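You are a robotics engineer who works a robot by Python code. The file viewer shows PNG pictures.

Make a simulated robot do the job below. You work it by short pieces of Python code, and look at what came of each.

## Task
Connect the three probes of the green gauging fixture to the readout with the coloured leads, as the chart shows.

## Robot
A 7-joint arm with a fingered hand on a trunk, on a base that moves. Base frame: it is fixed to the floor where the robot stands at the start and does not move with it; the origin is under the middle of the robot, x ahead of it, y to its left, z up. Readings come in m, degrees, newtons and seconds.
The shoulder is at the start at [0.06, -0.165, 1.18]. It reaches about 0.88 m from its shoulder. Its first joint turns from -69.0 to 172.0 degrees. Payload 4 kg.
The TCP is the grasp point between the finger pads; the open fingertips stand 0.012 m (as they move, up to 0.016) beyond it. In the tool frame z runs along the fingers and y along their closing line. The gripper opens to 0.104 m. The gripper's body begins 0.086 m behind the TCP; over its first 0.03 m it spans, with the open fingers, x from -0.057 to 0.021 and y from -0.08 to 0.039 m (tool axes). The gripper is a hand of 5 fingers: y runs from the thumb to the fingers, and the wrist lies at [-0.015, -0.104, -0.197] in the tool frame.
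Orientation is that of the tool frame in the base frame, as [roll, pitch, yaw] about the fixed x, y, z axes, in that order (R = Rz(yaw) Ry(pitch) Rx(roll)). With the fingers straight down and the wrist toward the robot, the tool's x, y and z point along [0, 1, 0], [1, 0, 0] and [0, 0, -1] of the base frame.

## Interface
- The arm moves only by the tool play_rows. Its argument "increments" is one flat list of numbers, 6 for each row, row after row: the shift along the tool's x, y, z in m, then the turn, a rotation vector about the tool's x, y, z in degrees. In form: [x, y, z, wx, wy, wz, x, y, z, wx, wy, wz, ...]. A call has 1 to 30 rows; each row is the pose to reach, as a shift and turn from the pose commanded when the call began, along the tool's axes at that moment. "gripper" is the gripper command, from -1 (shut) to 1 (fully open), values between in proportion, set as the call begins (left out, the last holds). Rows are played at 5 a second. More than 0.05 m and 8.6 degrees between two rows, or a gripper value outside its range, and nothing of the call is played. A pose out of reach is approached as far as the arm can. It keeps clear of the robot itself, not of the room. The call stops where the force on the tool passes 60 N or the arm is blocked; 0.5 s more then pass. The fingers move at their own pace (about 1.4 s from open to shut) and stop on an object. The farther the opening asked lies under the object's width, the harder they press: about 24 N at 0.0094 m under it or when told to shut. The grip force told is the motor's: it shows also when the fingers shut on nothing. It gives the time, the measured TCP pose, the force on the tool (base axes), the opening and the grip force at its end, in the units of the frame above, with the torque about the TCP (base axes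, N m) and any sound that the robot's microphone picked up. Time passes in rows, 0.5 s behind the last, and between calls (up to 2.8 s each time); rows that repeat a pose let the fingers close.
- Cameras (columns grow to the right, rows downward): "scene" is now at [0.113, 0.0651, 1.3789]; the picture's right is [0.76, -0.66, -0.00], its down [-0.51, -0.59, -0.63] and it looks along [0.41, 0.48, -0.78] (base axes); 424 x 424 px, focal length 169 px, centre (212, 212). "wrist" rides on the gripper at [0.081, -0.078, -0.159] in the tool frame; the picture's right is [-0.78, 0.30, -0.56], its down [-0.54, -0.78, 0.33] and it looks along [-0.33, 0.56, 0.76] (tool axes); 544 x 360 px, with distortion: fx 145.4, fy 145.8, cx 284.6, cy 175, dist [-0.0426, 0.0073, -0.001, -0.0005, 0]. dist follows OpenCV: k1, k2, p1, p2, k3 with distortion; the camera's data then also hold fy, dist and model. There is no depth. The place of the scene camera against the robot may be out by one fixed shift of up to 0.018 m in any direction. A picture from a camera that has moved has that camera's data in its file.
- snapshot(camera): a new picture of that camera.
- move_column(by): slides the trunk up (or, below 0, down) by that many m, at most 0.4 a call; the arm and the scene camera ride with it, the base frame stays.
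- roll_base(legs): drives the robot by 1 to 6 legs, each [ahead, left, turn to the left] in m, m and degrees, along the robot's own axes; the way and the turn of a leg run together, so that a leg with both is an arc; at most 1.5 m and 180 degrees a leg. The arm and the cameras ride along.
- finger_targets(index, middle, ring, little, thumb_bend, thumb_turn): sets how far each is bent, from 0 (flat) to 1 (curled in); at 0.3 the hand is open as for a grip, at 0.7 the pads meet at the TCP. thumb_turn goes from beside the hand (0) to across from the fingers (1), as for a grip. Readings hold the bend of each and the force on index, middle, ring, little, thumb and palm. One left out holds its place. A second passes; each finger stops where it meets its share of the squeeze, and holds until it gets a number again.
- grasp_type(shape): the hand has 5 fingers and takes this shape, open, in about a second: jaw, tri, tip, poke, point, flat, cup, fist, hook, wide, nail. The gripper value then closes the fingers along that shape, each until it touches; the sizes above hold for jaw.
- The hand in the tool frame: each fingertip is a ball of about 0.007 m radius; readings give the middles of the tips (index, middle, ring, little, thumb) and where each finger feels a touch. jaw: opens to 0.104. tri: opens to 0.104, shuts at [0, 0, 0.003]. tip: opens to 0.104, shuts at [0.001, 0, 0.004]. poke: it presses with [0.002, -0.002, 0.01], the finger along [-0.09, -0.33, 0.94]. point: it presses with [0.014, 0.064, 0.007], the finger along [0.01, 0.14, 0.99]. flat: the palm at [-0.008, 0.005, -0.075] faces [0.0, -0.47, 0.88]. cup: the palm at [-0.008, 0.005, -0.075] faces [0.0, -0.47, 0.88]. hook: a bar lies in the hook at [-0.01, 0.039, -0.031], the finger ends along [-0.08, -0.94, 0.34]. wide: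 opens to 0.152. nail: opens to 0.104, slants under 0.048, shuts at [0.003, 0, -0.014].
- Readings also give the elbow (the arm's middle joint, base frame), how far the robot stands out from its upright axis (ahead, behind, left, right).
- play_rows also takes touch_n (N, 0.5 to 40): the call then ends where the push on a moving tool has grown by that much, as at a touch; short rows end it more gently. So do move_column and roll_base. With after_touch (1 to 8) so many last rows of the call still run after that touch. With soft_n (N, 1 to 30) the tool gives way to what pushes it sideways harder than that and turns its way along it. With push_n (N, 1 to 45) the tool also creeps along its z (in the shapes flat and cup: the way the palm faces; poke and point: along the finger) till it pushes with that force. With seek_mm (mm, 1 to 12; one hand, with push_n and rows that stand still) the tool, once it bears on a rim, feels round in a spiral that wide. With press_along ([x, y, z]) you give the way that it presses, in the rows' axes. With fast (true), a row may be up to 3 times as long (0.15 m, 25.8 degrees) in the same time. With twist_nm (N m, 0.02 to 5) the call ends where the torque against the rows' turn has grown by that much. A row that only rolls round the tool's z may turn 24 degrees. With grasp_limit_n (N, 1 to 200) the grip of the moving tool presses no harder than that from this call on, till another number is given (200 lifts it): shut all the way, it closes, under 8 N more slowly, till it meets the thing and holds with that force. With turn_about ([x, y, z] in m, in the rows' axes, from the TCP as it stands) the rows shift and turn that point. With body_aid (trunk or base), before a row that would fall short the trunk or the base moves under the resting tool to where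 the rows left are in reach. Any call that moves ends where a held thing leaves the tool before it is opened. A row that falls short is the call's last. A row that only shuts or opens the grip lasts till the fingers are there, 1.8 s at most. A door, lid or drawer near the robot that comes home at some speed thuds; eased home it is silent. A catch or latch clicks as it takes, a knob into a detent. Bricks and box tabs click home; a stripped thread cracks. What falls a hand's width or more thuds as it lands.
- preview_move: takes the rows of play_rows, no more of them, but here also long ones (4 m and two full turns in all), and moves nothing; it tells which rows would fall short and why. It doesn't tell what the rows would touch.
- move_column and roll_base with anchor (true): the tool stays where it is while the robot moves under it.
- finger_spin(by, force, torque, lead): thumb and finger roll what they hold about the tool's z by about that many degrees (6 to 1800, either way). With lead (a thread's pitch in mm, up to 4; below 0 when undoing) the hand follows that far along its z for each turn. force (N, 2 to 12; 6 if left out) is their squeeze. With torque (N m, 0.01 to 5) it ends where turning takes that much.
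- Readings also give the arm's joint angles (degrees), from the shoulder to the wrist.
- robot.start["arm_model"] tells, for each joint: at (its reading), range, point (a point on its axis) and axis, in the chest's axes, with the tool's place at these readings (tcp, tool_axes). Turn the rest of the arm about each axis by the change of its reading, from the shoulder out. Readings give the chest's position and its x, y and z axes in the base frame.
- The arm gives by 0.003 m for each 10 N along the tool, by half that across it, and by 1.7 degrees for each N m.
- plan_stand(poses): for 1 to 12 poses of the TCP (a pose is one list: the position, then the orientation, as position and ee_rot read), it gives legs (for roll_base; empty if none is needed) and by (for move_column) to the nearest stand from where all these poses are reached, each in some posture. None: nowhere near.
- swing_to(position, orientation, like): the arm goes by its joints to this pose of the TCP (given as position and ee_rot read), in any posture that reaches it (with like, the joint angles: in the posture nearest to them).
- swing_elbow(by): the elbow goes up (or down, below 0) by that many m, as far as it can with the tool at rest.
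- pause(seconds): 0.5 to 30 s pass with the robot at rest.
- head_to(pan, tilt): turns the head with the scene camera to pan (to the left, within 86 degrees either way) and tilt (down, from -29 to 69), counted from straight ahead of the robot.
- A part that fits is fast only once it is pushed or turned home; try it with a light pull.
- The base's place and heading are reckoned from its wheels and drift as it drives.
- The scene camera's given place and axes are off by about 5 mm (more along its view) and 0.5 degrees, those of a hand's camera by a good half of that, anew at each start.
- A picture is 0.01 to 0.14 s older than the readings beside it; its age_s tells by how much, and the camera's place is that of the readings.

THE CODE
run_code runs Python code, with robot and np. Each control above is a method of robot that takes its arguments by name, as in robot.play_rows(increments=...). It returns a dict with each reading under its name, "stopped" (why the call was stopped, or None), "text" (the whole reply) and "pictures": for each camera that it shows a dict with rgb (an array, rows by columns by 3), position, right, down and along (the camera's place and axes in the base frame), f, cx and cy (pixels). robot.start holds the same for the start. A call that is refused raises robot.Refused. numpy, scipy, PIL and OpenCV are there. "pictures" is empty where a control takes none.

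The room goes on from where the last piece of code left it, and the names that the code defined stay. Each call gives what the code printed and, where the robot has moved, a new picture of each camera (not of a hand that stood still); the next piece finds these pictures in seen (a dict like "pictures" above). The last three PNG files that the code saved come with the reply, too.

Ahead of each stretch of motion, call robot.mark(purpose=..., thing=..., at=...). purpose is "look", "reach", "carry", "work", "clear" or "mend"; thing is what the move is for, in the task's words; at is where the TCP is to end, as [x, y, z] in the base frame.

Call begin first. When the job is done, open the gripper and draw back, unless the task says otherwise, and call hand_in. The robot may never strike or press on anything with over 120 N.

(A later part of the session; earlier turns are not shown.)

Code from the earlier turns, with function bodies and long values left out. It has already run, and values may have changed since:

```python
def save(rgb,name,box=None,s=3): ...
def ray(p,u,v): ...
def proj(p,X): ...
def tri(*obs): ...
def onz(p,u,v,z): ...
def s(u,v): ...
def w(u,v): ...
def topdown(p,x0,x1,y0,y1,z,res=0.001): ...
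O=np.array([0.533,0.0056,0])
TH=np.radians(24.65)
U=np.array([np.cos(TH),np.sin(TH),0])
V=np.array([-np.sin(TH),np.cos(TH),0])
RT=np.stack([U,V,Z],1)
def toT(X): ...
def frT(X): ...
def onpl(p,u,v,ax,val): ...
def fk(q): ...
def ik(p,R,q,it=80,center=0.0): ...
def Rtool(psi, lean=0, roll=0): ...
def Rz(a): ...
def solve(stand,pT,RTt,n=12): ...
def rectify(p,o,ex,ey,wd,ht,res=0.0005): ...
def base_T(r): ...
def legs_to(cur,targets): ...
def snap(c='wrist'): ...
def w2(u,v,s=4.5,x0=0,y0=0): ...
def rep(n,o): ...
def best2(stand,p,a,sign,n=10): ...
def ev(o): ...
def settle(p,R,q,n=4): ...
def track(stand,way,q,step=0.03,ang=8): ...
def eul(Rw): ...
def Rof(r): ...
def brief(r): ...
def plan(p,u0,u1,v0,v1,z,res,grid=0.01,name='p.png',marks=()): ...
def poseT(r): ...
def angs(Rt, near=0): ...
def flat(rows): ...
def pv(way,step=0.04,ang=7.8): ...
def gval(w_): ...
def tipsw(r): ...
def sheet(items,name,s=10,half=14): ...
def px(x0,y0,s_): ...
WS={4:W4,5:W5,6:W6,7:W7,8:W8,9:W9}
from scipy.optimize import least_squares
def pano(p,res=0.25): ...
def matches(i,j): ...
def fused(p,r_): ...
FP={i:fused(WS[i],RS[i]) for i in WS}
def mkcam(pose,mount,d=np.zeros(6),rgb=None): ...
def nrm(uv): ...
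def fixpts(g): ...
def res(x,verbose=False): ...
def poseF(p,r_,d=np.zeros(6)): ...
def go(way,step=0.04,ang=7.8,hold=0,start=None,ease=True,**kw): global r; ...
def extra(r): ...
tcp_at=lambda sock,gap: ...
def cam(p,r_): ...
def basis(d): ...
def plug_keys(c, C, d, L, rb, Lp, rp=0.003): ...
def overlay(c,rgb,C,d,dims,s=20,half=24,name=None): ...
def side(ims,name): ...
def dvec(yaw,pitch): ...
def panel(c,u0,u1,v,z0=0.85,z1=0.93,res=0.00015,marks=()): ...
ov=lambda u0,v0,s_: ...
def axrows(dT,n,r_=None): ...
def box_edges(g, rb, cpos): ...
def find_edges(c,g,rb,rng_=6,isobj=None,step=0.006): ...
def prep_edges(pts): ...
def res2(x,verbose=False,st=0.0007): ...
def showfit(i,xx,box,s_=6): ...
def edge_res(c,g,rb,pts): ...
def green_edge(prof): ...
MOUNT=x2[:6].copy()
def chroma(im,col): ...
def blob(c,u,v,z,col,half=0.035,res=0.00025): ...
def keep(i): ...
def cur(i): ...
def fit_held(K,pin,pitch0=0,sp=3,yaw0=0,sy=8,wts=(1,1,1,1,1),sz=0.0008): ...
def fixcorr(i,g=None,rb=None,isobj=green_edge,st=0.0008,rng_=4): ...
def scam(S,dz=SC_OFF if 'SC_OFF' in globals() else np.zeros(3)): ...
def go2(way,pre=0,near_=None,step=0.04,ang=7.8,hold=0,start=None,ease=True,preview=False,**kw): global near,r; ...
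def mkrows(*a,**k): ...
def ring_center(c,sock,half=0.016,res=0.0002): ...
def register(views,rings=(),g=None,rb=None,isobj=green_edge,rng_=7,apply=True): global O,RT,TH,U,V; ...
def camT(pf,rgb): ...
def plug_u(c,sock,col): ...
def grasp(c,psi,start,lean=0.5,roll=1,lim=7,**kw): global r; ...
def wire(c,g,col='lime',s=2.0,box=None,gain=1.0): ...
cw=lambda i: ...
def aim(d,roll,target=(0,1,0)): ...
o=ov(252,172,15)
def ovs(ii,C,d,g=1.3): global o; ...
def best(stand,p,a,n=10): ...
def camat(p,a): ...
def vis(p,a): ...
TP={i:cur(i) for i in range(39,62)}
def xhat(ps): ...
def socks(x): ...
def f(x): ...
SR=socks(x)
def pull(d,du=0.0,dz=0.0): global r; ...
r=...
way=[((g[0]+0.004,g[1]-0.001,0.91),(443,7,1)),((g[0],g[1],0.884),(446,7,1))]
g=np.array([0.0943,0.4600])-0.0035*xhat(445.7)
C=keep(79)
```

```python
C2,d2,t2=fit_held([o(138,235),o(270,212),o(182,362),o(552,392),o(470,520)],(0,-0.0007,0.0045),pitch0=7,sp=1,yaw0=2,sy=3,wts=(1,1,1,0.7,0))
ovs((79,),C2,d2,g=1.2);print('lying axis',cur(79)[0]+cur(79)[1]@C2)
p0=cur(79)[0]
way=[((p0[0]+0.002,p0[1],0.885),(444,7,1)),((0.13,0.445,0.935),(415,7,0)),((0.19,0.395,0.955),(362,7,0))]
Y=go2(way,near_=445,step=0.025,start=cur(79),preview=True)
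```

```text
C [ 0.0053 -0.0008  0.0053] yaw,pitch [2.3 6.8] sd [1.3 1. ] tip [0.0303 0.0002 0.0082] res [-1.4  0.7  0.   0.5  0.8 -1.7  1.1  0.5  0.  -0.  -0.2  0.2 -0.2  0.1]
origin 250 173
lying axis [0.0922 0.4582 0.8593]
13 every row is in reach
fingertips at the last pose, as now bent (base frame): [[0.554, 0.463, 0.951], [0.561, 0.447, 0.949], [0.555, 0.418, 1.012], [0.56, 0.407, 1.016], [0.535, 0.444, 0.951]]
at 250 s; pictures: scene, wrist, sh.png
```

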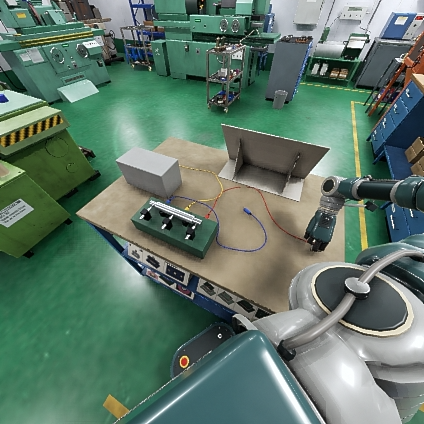

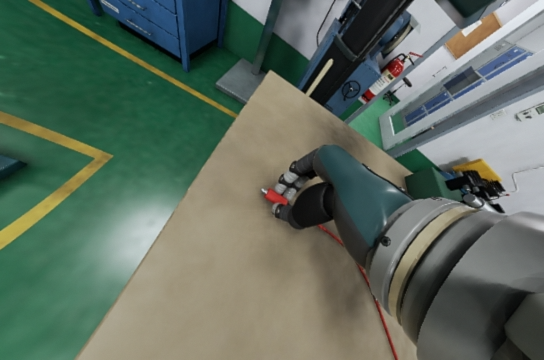

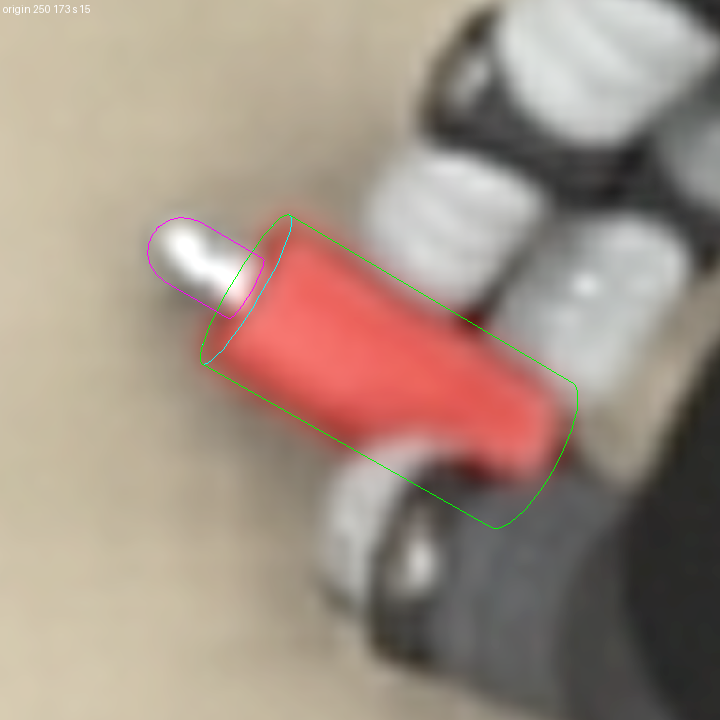

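```python
way=[((p0[0]+0.002,p0[1],0.885),(444,7,1)),((0.12,0.445,0.935),(415,7,0)),((0.165,0.40,0.955),(362,7,0))]
robot.mark(purpose='carry',thing='red plug to readout socket C',at=frT((0.665,0.40,0.955)).tolist())
go2(way,near_=445,step=0.025,start=cur(79),grasp_limit_n=10)
print(r['fingertips'],r.get('touch'))
C=keep(80)
if r['stopped'] is None and min(r['finger forces'][0],r['finger forces'][1],r['finger forces'][4])>1.5:
    b=np.array(base_T(r));r=robot.roll_base(legs=legs_to(b,[(0.765,1.012,-35)]));brief(r);extra(r);print(base_T(r));print(r['fingertips'],r.get('touch'))
C=keep(81);save(WS[81]['rgb'],'w.png',s=2)
sc=snap('scene');save(sc['rgb'],'s.png',box=(190,130,424,300),s=5.5)
ovs((80,81),C2,d2,g=1.2)
```

```text
t 252.9 stop None | T [0.1638 0.4015 0.9522] F(T) [-0.4  0.3 -0.1] open 0.0088 grip 10.0 q [64.1, 112.1, -95.1, 87.2, 145.5, -58.2, -85.2] elbowT [-0.05  0.62  1.3 ] ff [3.5, 5.5, 0.1, 0.0, 9.2, 0.0] chest z 1.2521
  rows 13 ang [362.    6.8   0.1] err mm [-1.2  1.5 -2.8]
[[0.0087, 0.0117, 0.004], [-0.0088, 0.0113, 0.0045], [-0.0244, -0.0046, -0.0658], [-0.0372, -0.0046, -0.071], [-0.0004, -0.013, 0.0026]] [[0.0084, 0.0076, 0.0068], [-0.0076, 0.0056, 0.0043], None, None, [0.0004, -0.0071, 0.0036]]
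t 256.3 stop None | T [0.6716 0.4058 0.9547] F(T) [ 0.7 -0.3  0.5] open 0.0089 grip 10.1 q [64.1, 112.1, -95.0, 87.3, 145.5, -58.2, -85.2] elbowT [0.46 0.63 1.3 ] ff [3.7, 5.5, 0.1, 0.0, 9.1, 0.0] chest z 1.2531
(np.float64(0.7767909740070913), np.float64(1.0067121840005977), np.float64(-34.989607597272936))
[[0.0087, 0.0117, 0.004], [-0.0088, 0.0113, 0.0045], [-0.0244, -0.0046, -0.0658], [-0.0372, -0.0046, -0.071], [-0.0004, -0.013, 0.0026]] [[0.0085, 0.0066, 0.0063], [-0.0075, 0.0064, 0.0038], None, None, [0.0, -0.0082, 0.004]]
origin 250 173
at 256 s; pictures: scene, wrist, w.png, s.png, sh.png
```

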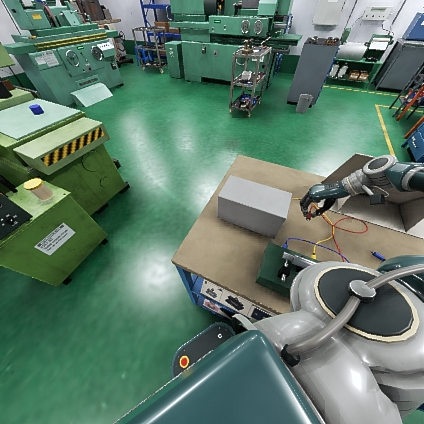

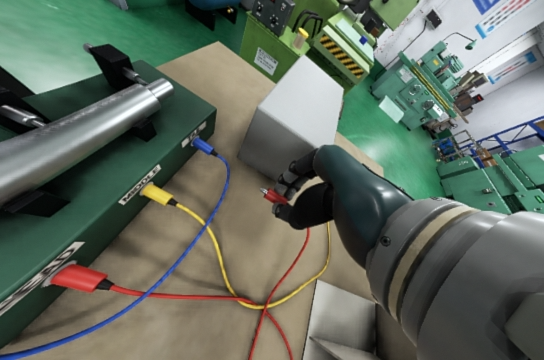

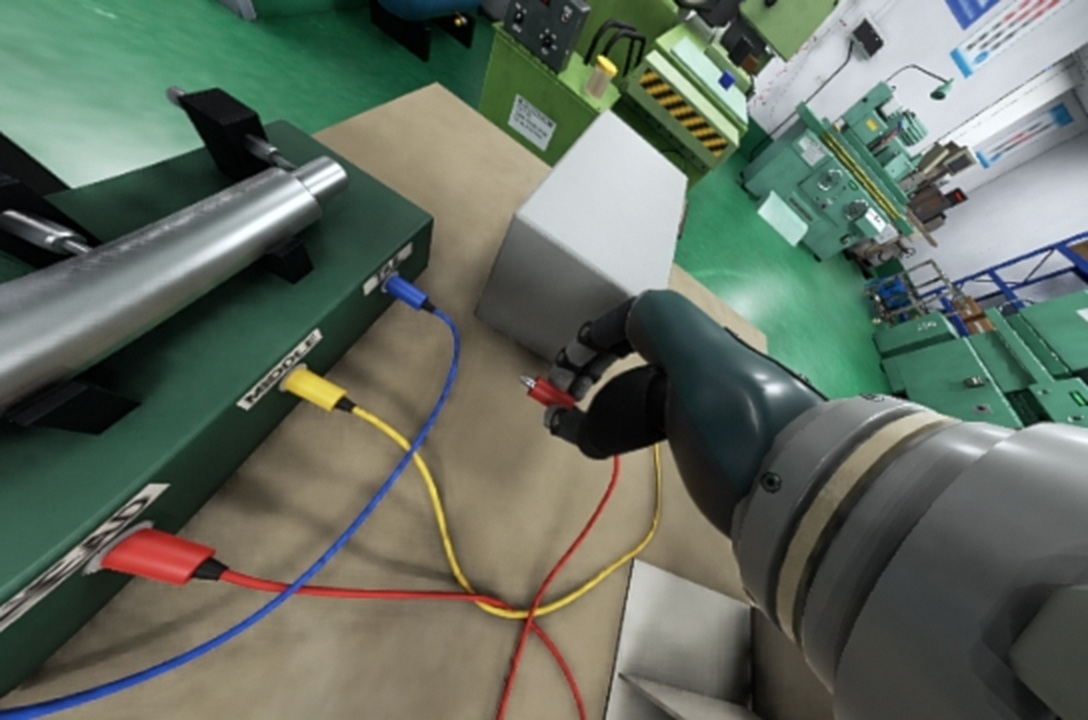

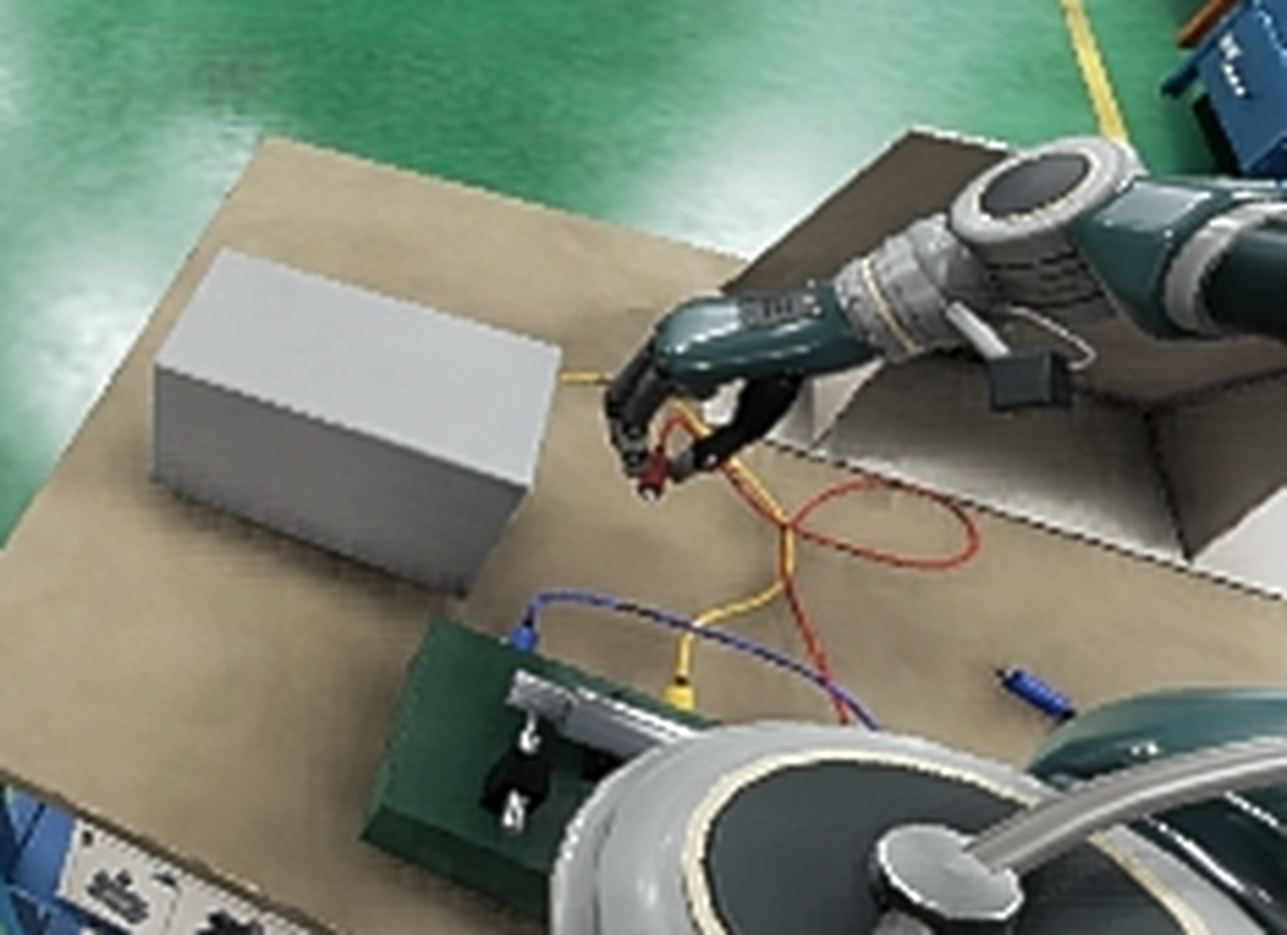

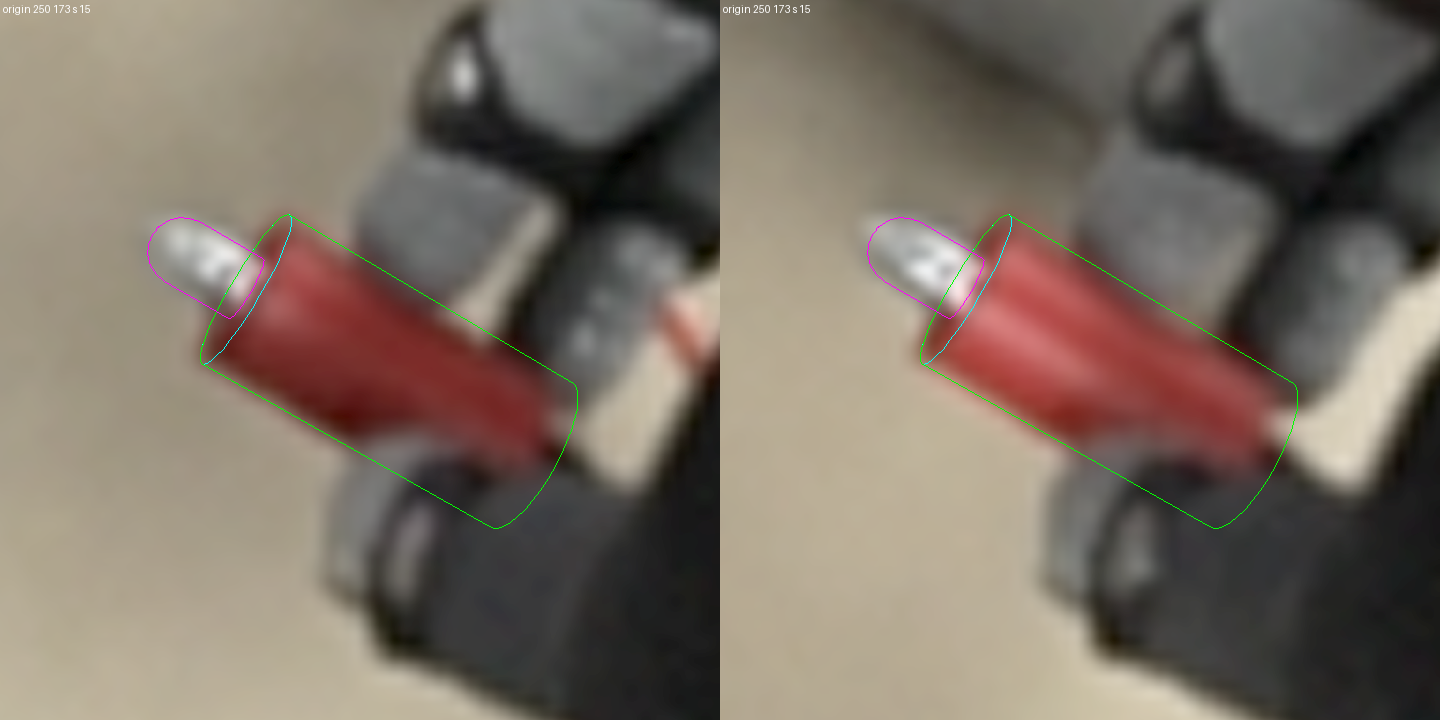

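```python
for i in range(62,77): TP[i]=cur(i)
x_=register([81],rng_=9);O[2]=0
x_=register([81],rng_=4);O[2]=0
print(cur(81)[0],base_T(r))
GR=np.array([0.757,0.372,0,0.245,0.126,0.14,0.85])
wire(cw(81),GR).save('a.png')
tip=t2.copy();d3=d2.copy();A=aim(d3,-6);Ra=Rtool(*A);S=SR[2].copy();S[2]=0.8925;print(A,tcp_at(S,0.06))
way=[((0.685,0.362,0.965),(358,5,0)),((0.745,0.322,0.96),(354,5,0)),((0.83,0.295,0.93),(356,6,-3)),(tcp_at(S,0.06),A)]
Y=go2(way+[(tcp_at(S,-0.012),A)],near_=362,step=0.025,start=cur(81),preview=True)
```

```text
shift mm [-2.2 -2.4 -0.3] yaw 0.05 sd [1.4 0.9 1. ] 0.12 med 0.2 {81: {'000': 28, '111': 10, '210': 6}}
shift mm [ 0.1  0.1 -0.4] yaw 0.03 sd [1.4 0.9 1. ] 0.12 med 0.16 {81: {'000': 36, '111': 12, '210': 10}}
[0.6738 0.4086 0.9546] (np.float64(0.7795527783769789), np.float64(1.0088485508820617), np.float64(-35.06861708417885))
(np.float64(362.27030448699065), np.float64(6.524765958463714), -6) [0.9092 0.2792 0.8972]
17 every row is in reach
fingertips at the last pose, as now bent (base frame): [[1.226, 0.717, 0.895], [1.234, 0.7, 0.893], [1.224, 0.669, 0.959], [1.229, 0.658, 0.962], [1.208, 0.697, 0.892]]
at 256 s; pictures: scene, wrist, a.png
```

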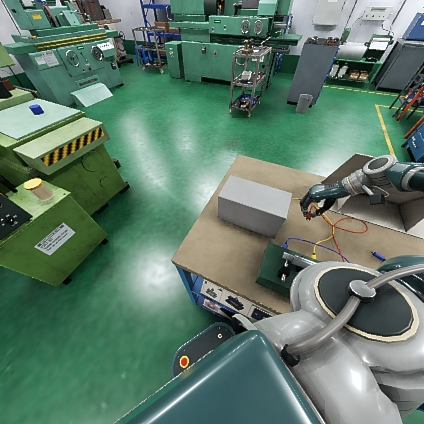

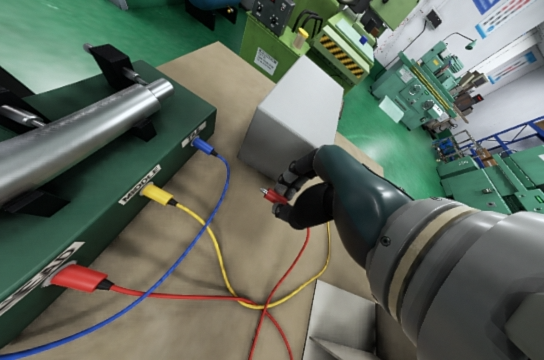

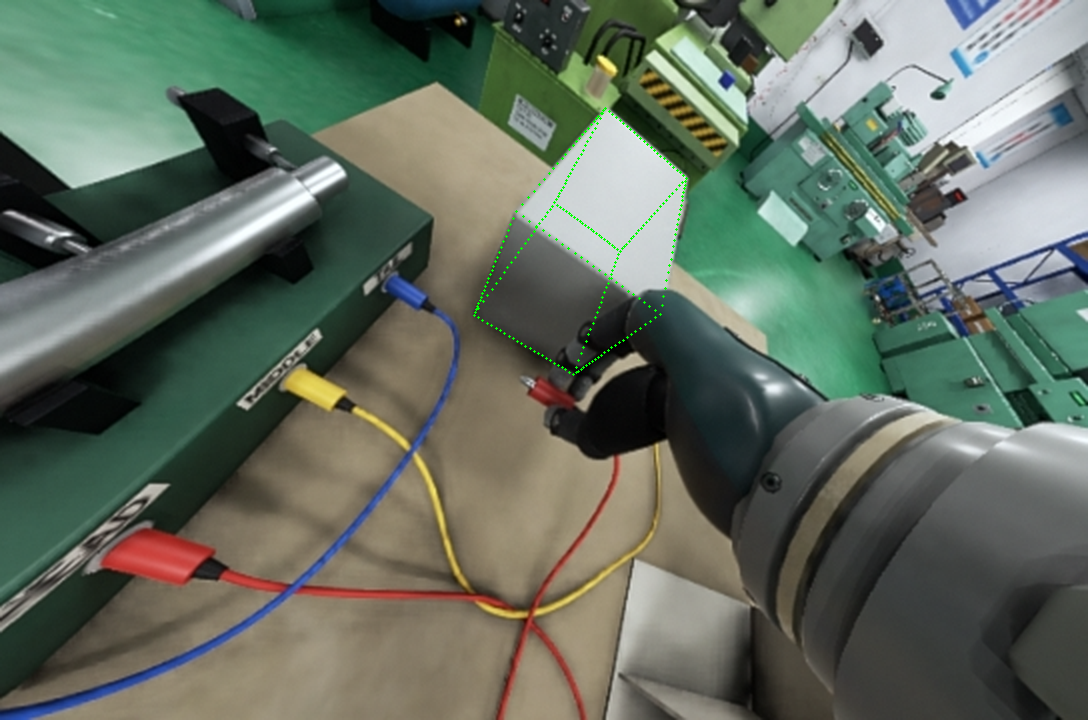

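```python
way=[((0.685,0.362,0.962),(354,4,0)),((0.745,0.322,0.958),(346,3,0)),((0.83,0.296,0.93),(350,5,-3)),(tcp_at(S,0.062),A)]
robot.mark(purpose='carry',thing='red plug to readout socket C',at=frT(tcp_at(S,0.0)).tolist())
go2(way,near_=362,step=0.02,start=cur(81),grasp_limit_n=11,hold=0)
print(r['fingertips'],r.get('touch'))
C=keep(82);print(cur(82)[0],angs(cur(82)[1],360))
panel(C,0.75,1.02,0.3702,0.85,0.995,res=0.0002,marks=SR).save('a.png')
ovs((81,82),C2,d2,g=1.3)
sc=snap('scene');save(sc['rgb'],'s.png',box=(190,130,424,300),s=5.5)
```

```text
t 260.9 stop None | T [0.9071 0.2761 0.8976] F(T) [-0.4  0.4  0.5] open 0.0096 grip 10.7 q [61.7, 68.0, -80.5, 43.6, 141.7, -63.2, -80.8] elbowT [0.66 0.52 1.19] ff [3.9, 5.8, 0.0, 0.0, 10.1, 0.0] chest z 1.2531
  rows 17 ang [362.3   6.4  -6. ] err mm [-2.1 -1.1  0.4]
[[0.0097, 0.0117, 0.0029], [-0.0089, 0.0096, 0.0039], [-0.0244, -0.0046, -0.0658], [-0.0372, -0.0046, -0.071], [-0.0004, -0.013, 0.0026]] [[0.0086, 0.0076, 0.0049], [-0.0089, 0.0059, 0.0042], None, None, [0.0003, -0.0073, 0.0037]]
[0.9075 0.2766 0.8976] [362.1904   6.5181  -5.9053]
origin 250 173
at 261 s; pictures: scene, wrist, a.png, sh.png, s.png
```

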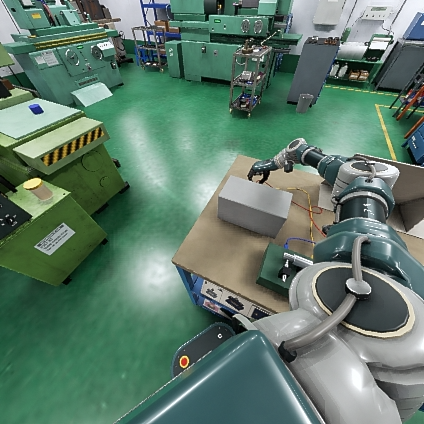

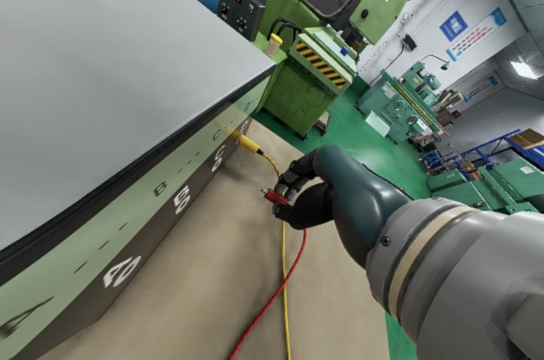

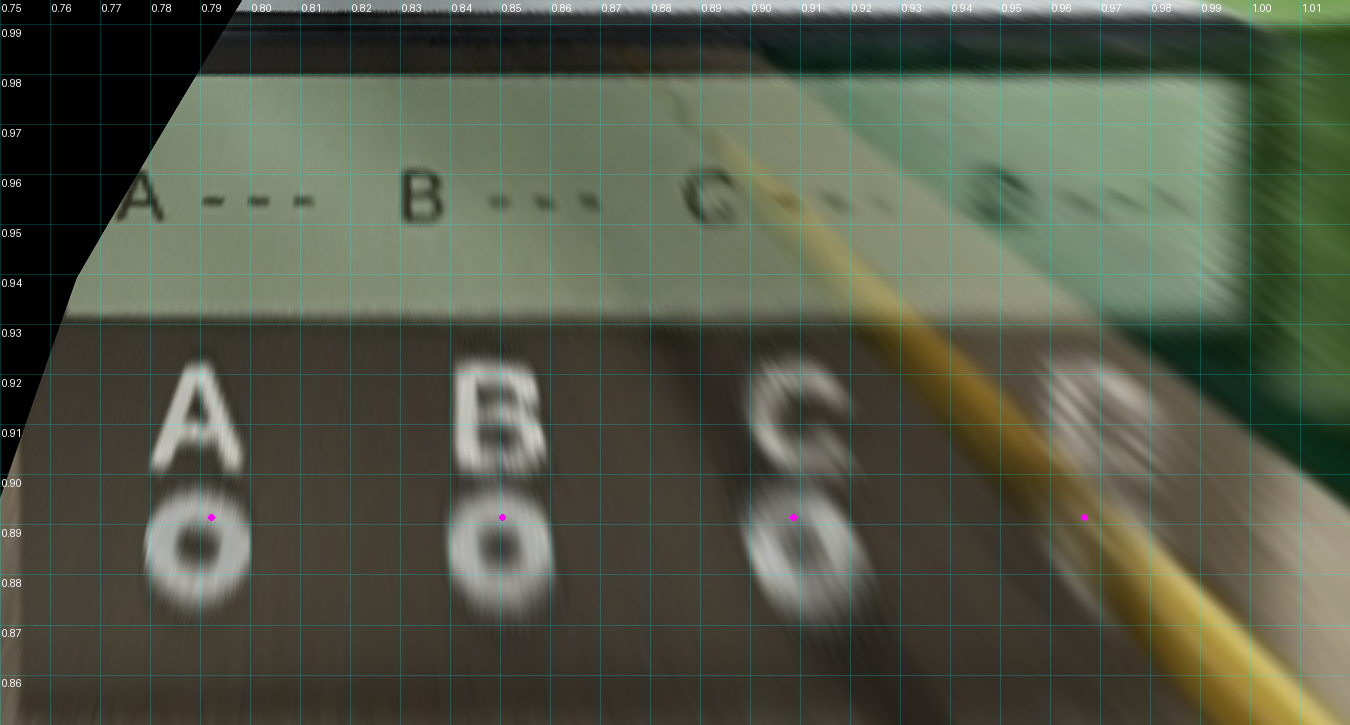

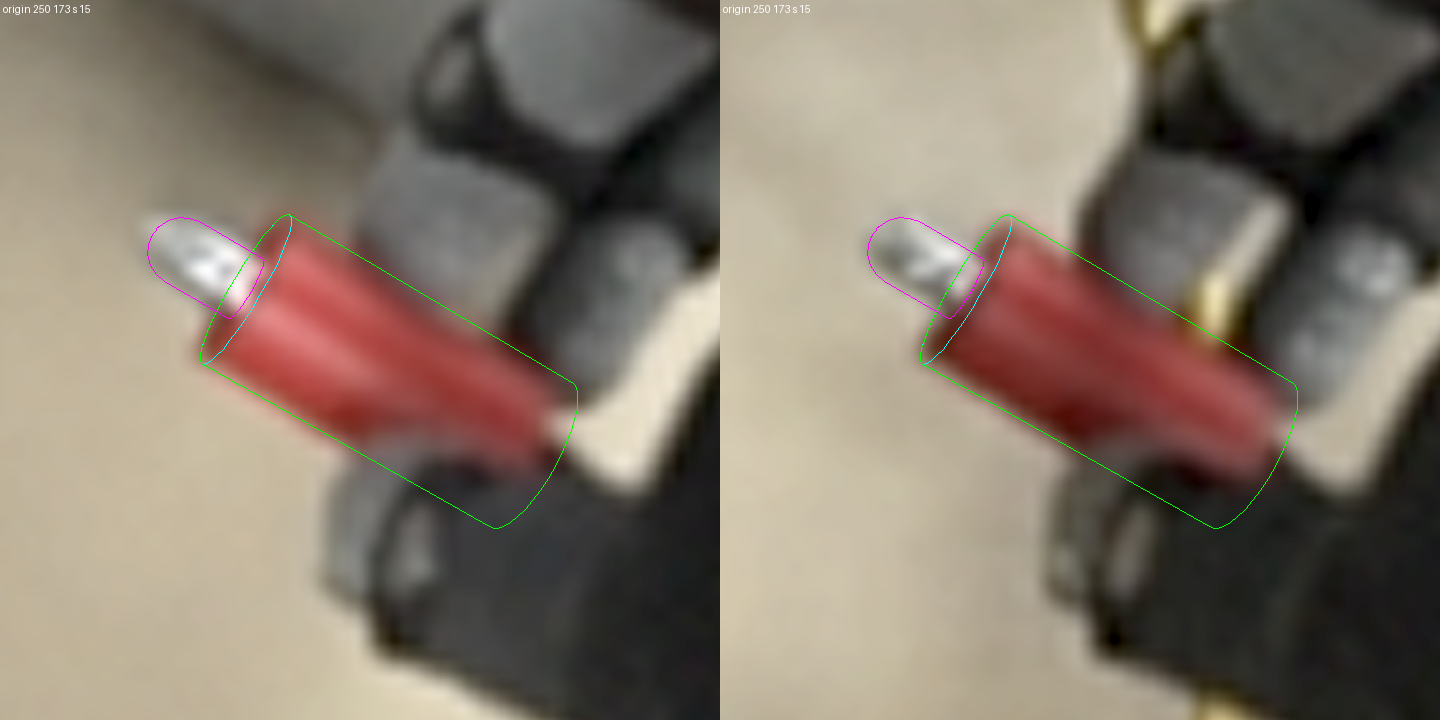

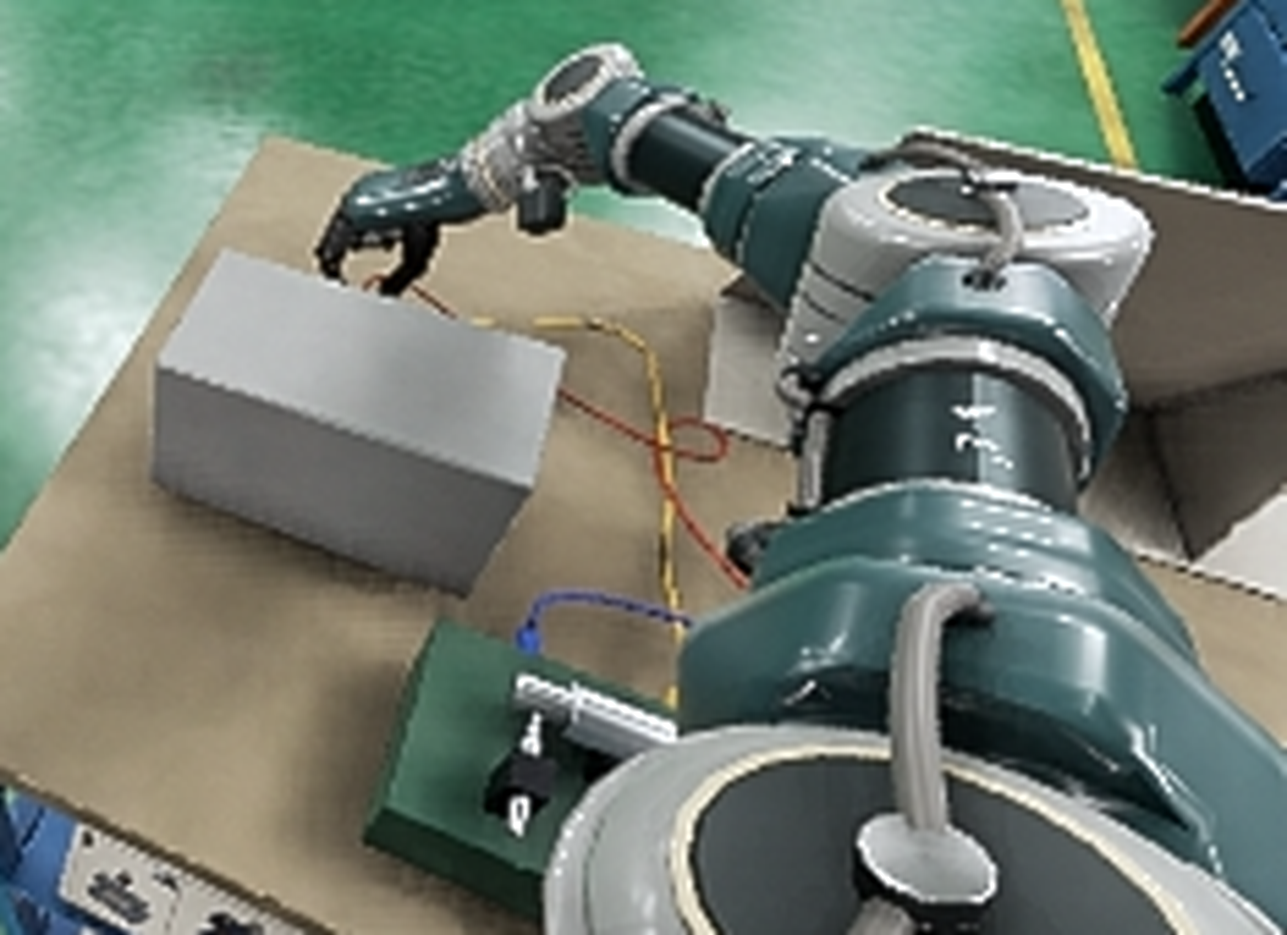

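```python
def ringfit(i,guess,v_=0.3702):
    c=cw(i);ob=[]
    for k,(u_,z_) in guess.items():
        p_,sc_=ring_center(c,np.array([u_,v_,z_]));ob.append((k,proj(c,frT(p_))));print(k,p_,round(sc_,2))
    f=lambda x:np.r_[np.concatenate([(proj(mkcam(FP[i],MOUNT,np.r_[0,0,0,x[3:]]),frT(SR[k]+x[:3]))-uv)/0.25 for k,uv in ob]),x[:2]/0.005,x[2]/0.001,x[3:]/np.radians(0.15)]
    so=least_squares(f,np.zeros(6),x_scale=1e-3);sd=np.sqrt(np.diag(np.linalg.inv(so.jac.T@so.jac)))
    print('shift',(so.x[:3]*1000).round(1),np.degrees(so.x[3:]).round(2),'sd',(sd[:3]*1000).round(1),so.fun.round(1));return so.x[:3]
dS=ringfit(82,{0:(0.7897,0.886),1:(0.85,0.886),2:(0.91,0.886)})
print('view 68 for comparison');
sv=(O.copy(),TH,U.copy(),V.copy(),RT.copy())
FP[168]=(frT(TP[68][0]),RT@TP[68][1]);WS[168]=WS[68]
d68=ringfit(168,{1:(0.85,0.89),2:(0.909,0.89),3:(0.967,0.89)})
C3,d3,tip=fit_held([o(148,228),o(292,215),o(203,358),o(568,398),o(470,520)],(0,-0.0009,0.0043),pitch0=7,sp=2,yaw0=4,sy=3,wts=(1,1,1,0.7,0))
ovs((82,),C3,d3,g=1.3);print(aim(d3,-6))
```

```text
0 [0.7893 0.3702 0.8856] 0.9
1 [0.85   0.3702 0.8852] 0.9
2 [0.9102 0.3702 0.8852] 0.72
shift [-2.4 -1.5  0.3] [ 0.   -0.03 -0.01] sd [0.2 0.2 0.5] [ 0.2 -0.2 -0.6  0.5  0.4 -0.2 -0.5 -0.3  0.3  0.  -0.2 -0.1]
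view 68 for comparison
1 [0.8498 0.3702 0.8902] 0.92
2 [0.9088 0.3702 0.8896] 0.86
3 [0.968  0.3702 0.8892] 0.75
shift [-0.2 -0.5  0.7] [-0.01 -0.03  0.01] sd [0.2 0.2 0.5] [ 0.1 -0.2 -0.2  0.2 -0.1  0.1 -0.  -0.1  0.7 -0.1 -0.2  0.1]
C [ 0.0053 -0.001   0.005 ] yaw,pitch [3.5 6.3] sd [1.4 1.9] tip [0.0303 0.0005 0.0078] res [-0.2  1.1 -0.4 -0.1  0.  -1.5  1.   0.5  0.  -0.  -0.3  0.1 -0.4 -0.2]
origin 250 173
(np.float64(363.51981366798003), np.float64(5.912652146373264), -6)
at 261 s; pictures: sh.png
```

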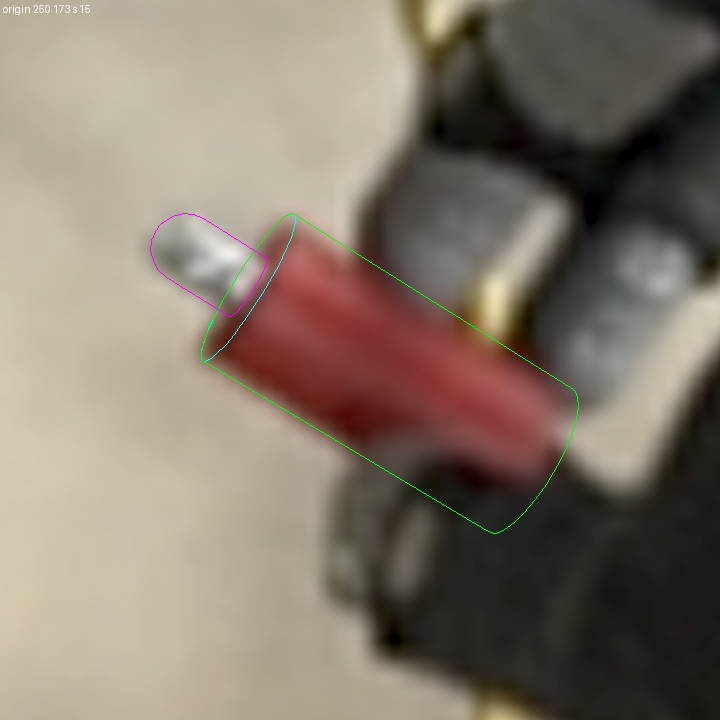

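```python
S=SR[2]+dS+np.array([0.0003,0,0.0009]);A=(362,7.2,-6);Ra=Rtool(*A);print(S)
robot.mark(purpose='work',thing='red plug into readout socket C',at=frT(tcp_at(S,-0.012)).tolist())
go2([(tcp_at(S,0.012),A)],near_=362,step=0.015,ang=2,start=cur(82))
C=keep(83);pf=cur(83);print(pf[0],angs(pf[1],360),'tip',pf[0]+pf[1]@tip-S)
go2([(tcp_at(S,0.006),A),(tcp_at(S,0.002),A),(tcp_at(S,-0.012),A)],near_=362,step=0.003,ang=2,start=pf,touch_n=3,ease=False)
print(r['fingertips'],r.get('touch'))
C=keep(84);pf=cur(84);print(pf[0],angs(pf[1],360),'tip',pf[0]+pf[1]@tip-S)
ovs((83,84),C3,d3,g=1.3)
```

```text
[0.9066 0.3687 0.8928]
t 262.2 stop None | T [0.9061 0.3253 0.8964] F(T) [ 0.6 -0.5 -0.7] open 0.0096 grip 11.1 q [57.7, 76.9, -80.3, 63.3, 141.5, -53.3, -75.1] elbowT [0.61 0.52 1.2 ] ff [4.0, 5.9, 0.0, 0.0, 10.3, 0.0] chest z 1.2531
  rows 5 ang [362.2   7.1  -6.2] err mm [-0.6 -0.3 -0.2]
[0.9064 0.3261 0.8959] [362.1506   7.1431  -6.1242] tip [-0.0004 -0.0115 -0.0007]
t 264.1 stop stopped in row 7: the force on the tool changed by as much as was asked; the commanded pose now lies on the row's line, as far along as the tool got | T [0.9059 0.341  0.8988] F(T) [-0.3  1.   0.1] open 0.0096 grip 10.7 q [56.7, 79.1, -80.2, 68.3, 141.2, -50.9, -73.7] elbowT [0.6  0.53 1.21] ff [4.1, 5.7, 0.0, 0.0, 10.1, 0.0] chest z 1.2531
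  rows 8 ang [362.2   7.2  -6.2] err mm [-0.9 -8.6  2.2]
  >> stopped in row 7: the force on the tool changed by as much as was asked; the commanded pose now lies on the row's line, as far along as the tool got
[[0.0097, 0.0117, 0.0029], [-0.0089, 0.0096, 0.0039], [-0.0244, -0.0046, -0.0658], [-0.0372, -0.0046, -0.071], [-0.0004, -0.013, 0.0026]] [[0.009, 0.0057, 0.0052], [-0.0085, 0.0058, 0.0049], None, None, [-0.0005, -0.0074, 0.005]]
[0.9064 0.3416 0.8987] [362.161    7.2615  -6.1045] tip [-0.0004  0.004   0.0021]
origin 250 173
at 264 s; pictures: scene, wrist, sh.png
```

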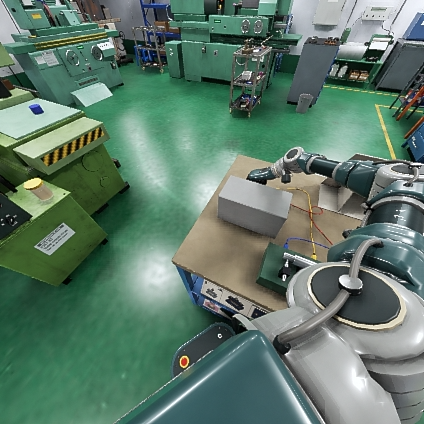

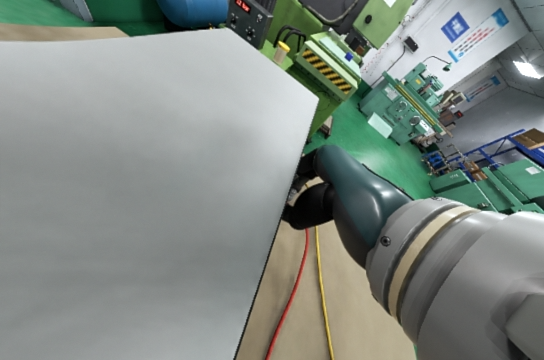

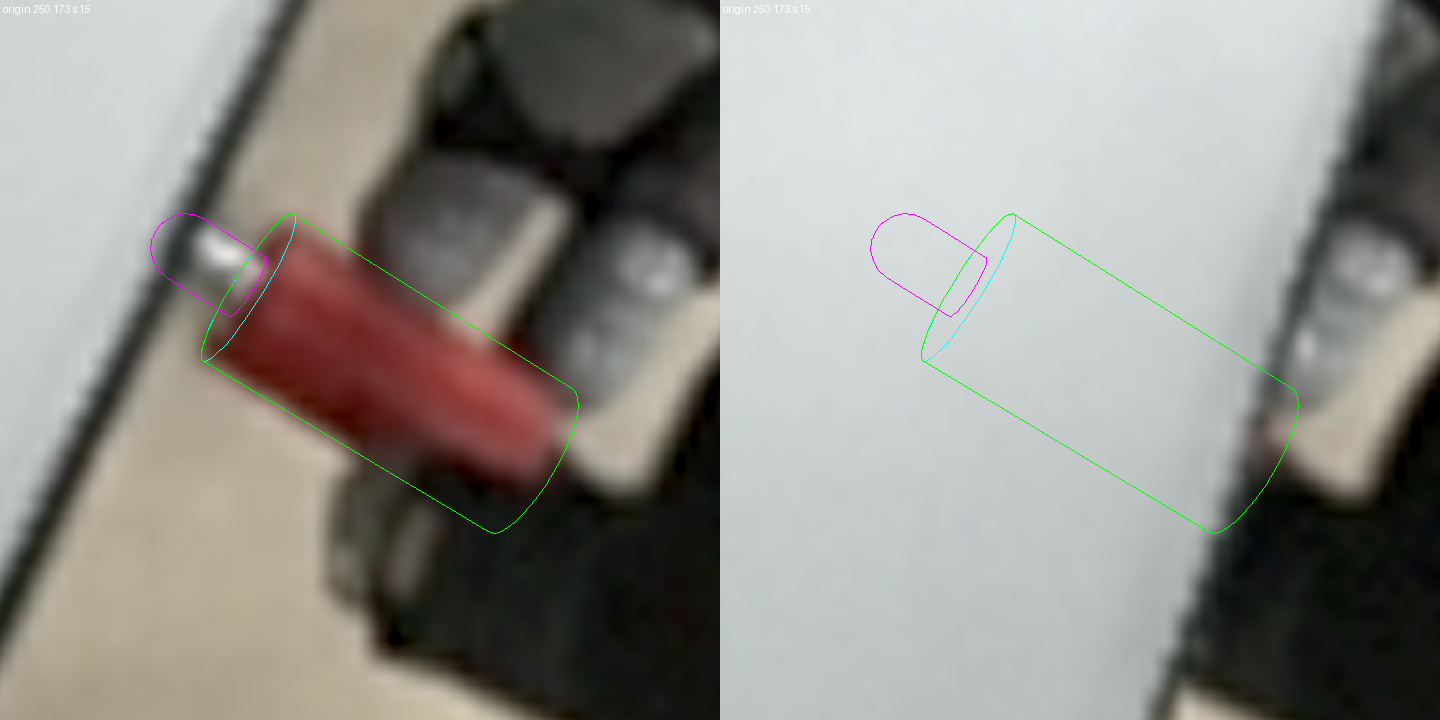

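```python
r=robot.play_rows(increments=axrows([0,0.012,-0.0005],6),touch_n=13,grasp_limit_n=17);brief(r);extra(r);print(np.array(r['ft_torque'])@RT,r['fingertips'],r.get('touch'))
C=keep(85);pf=cur(85);print(pf[0],angs(pf[1],360),'tip',pf[0]+pf[1]@tip-S)
save(WS[85]['rgb'],'w.png',box=(230,130,380,300),s=6)
```

```text
t 265.7 stop None | T [0.9077 0.3458 0.8981] F(T) [  0.4 -10.9   1.1] open 0.0085 grip 17.1 q [56.2, 80.6, -80.2, 71.8, 140.6, -48.2, -72.3] elbowT [0.59 0.53 1.21] ff [6.5, 9.6, 0.1, 0.0, 15.1, 0.1] chest z 1.2532
[-0.0348 -0.0281 -0.03  ] [[0.0076, 0.0102, 0.0037], [-0.0074, 0.0096, 0.0035], [-0.0244, -0.0046, -0.0658], [-0.0372, -0.0046, -0.071], [-0.0027, -0.0127, 0.0031]] [[0.0083, 0.0063, 0.0047], [-0.0074, 0.0058, 0.0055], None, None, [-0.0021, -0.008, 0.004]]
[0.9081 0.3466 0.898 ] [361.5747   6.7094  -6.1972] tip [0.0016 0.009  0.0011]
at 266 s; pictures: scene, wrist, w.png
```

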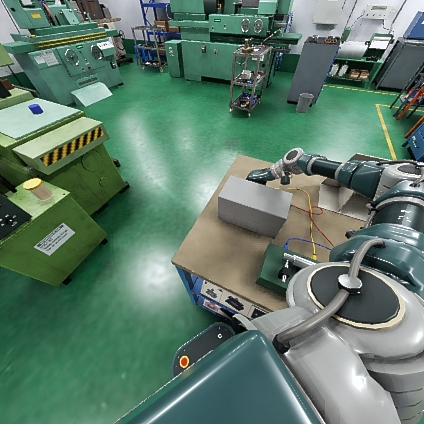

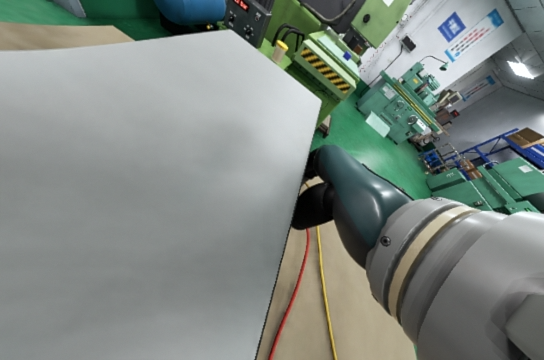

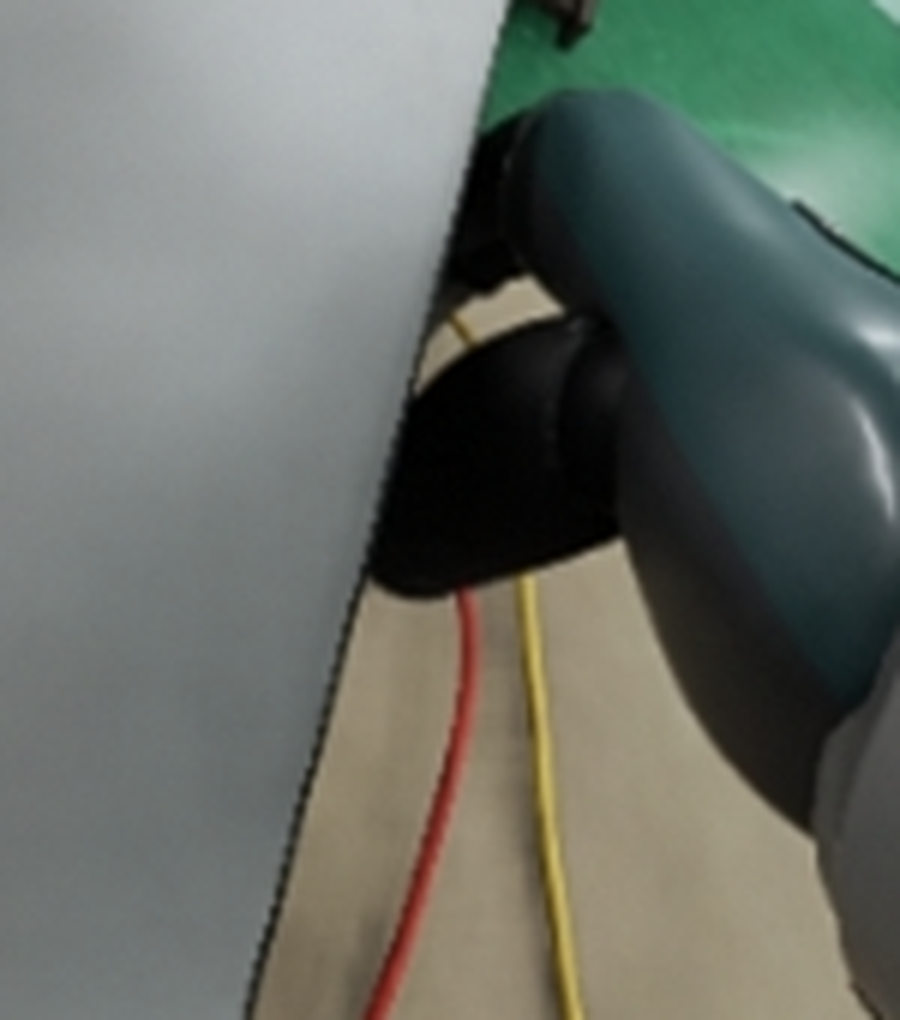

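```python
r=robot.play_rows(increments=axrows([0.0003,0.0075,0],5),touch_n=11,grasp_limit_n=22);brief(r);extra(r);print(np.array(r['ft_torque'])@RT,r['fingertips'],r.get('touch'))
C=keep(86);pf=cur(86);print(pf[0],angs(pf[1],360),'tip',pf[0]+pf[1]@tip-S)
```

```text
t 267.0 stop None | T [0.9072 0.3499 0.8999] F(T) [  1.3 -18.4   3.8] open 0.0071 grip 21.8 q [56.0, 81.6, -80.1, 74.0, 140.1, -46.8, -71.5] elbowT [0.59 0.53 1.22] ff [7.1, 14.7, 0.0, 0.0, 21.3, 0.0] chest z 1.2526
  >> heard: snap
[-0.1018 -0.0306 -0.01  ] [[0.0067, 0.0098, 0.0022], [-0.0056, 0.0082, 0.0032], [-0.0244, -0.0046, -0.0658], [-0.0372, -0.0046, -0.071], [-0.0027, -0.0127, 0.0031]] [[0.0073, 0.0044, 0.0052], [-0.0062, 0.0047, 0.0043], None, None, [-0.0018, -0.0082, 0.0048]]
[0.9079 0.3502 0.899 ] [361.3579   6.4396  -6.1865] tip [0.0015 0.0126 0.002 ]
at 267 s; pictures: scene, wrist
```

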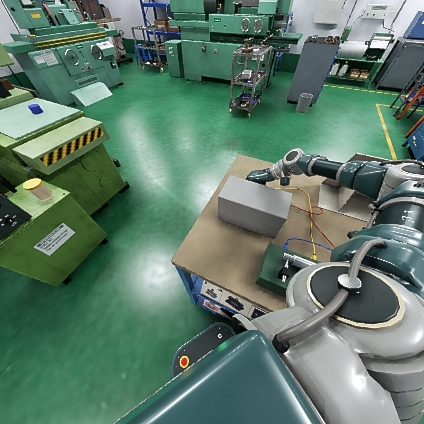

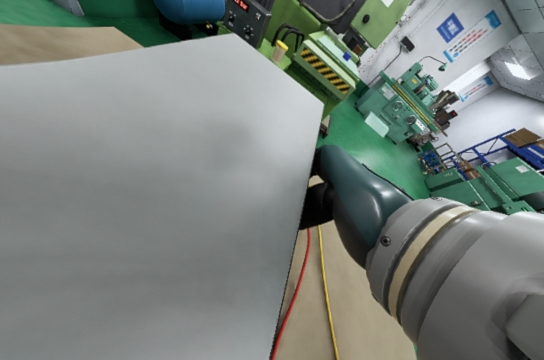

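```python
pull(0.0162,-0.0008,0.0008)
C=keep(87);pf=cur(87);print(pf[0],angs(pf[1],360),'tip',pf[0]+pf[1]@tip-S)
sc=snap('scene');plan(sc,0.2,0.9,0.15,0.75,0.8587,0.0006,grid=0.05,name='p.png')
```

```text
t 268.2 stop None | T [0.9066 0.347  0.8979] F(T) [-1.   6.6  1.7] open 0.0084 grip 12.7 q [55.9, 79.3, -79.6, 69.4, 141.0, -50.4, -73.0] elbowT [0.6  0.53 1.21] ff [4.9, 7.0, 0.0, 0.1, 12.3, 0.1] chest z 1.2523
  >> mean force: [-3.49, 4.73, 2.03]
[-1.2174  5.7507  2.03  ] [[0.0095, 0.0102, 0.0032], [-0.0081, 0.0101, 0.0037], [-0.0244, -0.0046, -0.0658], [-0.0372, -0.0046, -0.071], [-0.0004, -0.0125, 0.0026]] [[0.0086, 0.0062, 0.0048], [-0.0085, 0.0049, 0.0059], None, None, [-0.0006, -0.0077, 0.004]]
[0.9077 0.3474 0.8976] [362.1166   7.5683  -6.0805] tip [0.0009 0.0098 0.0012]
at 268 s; pictures: scene, wrist, p.png
```

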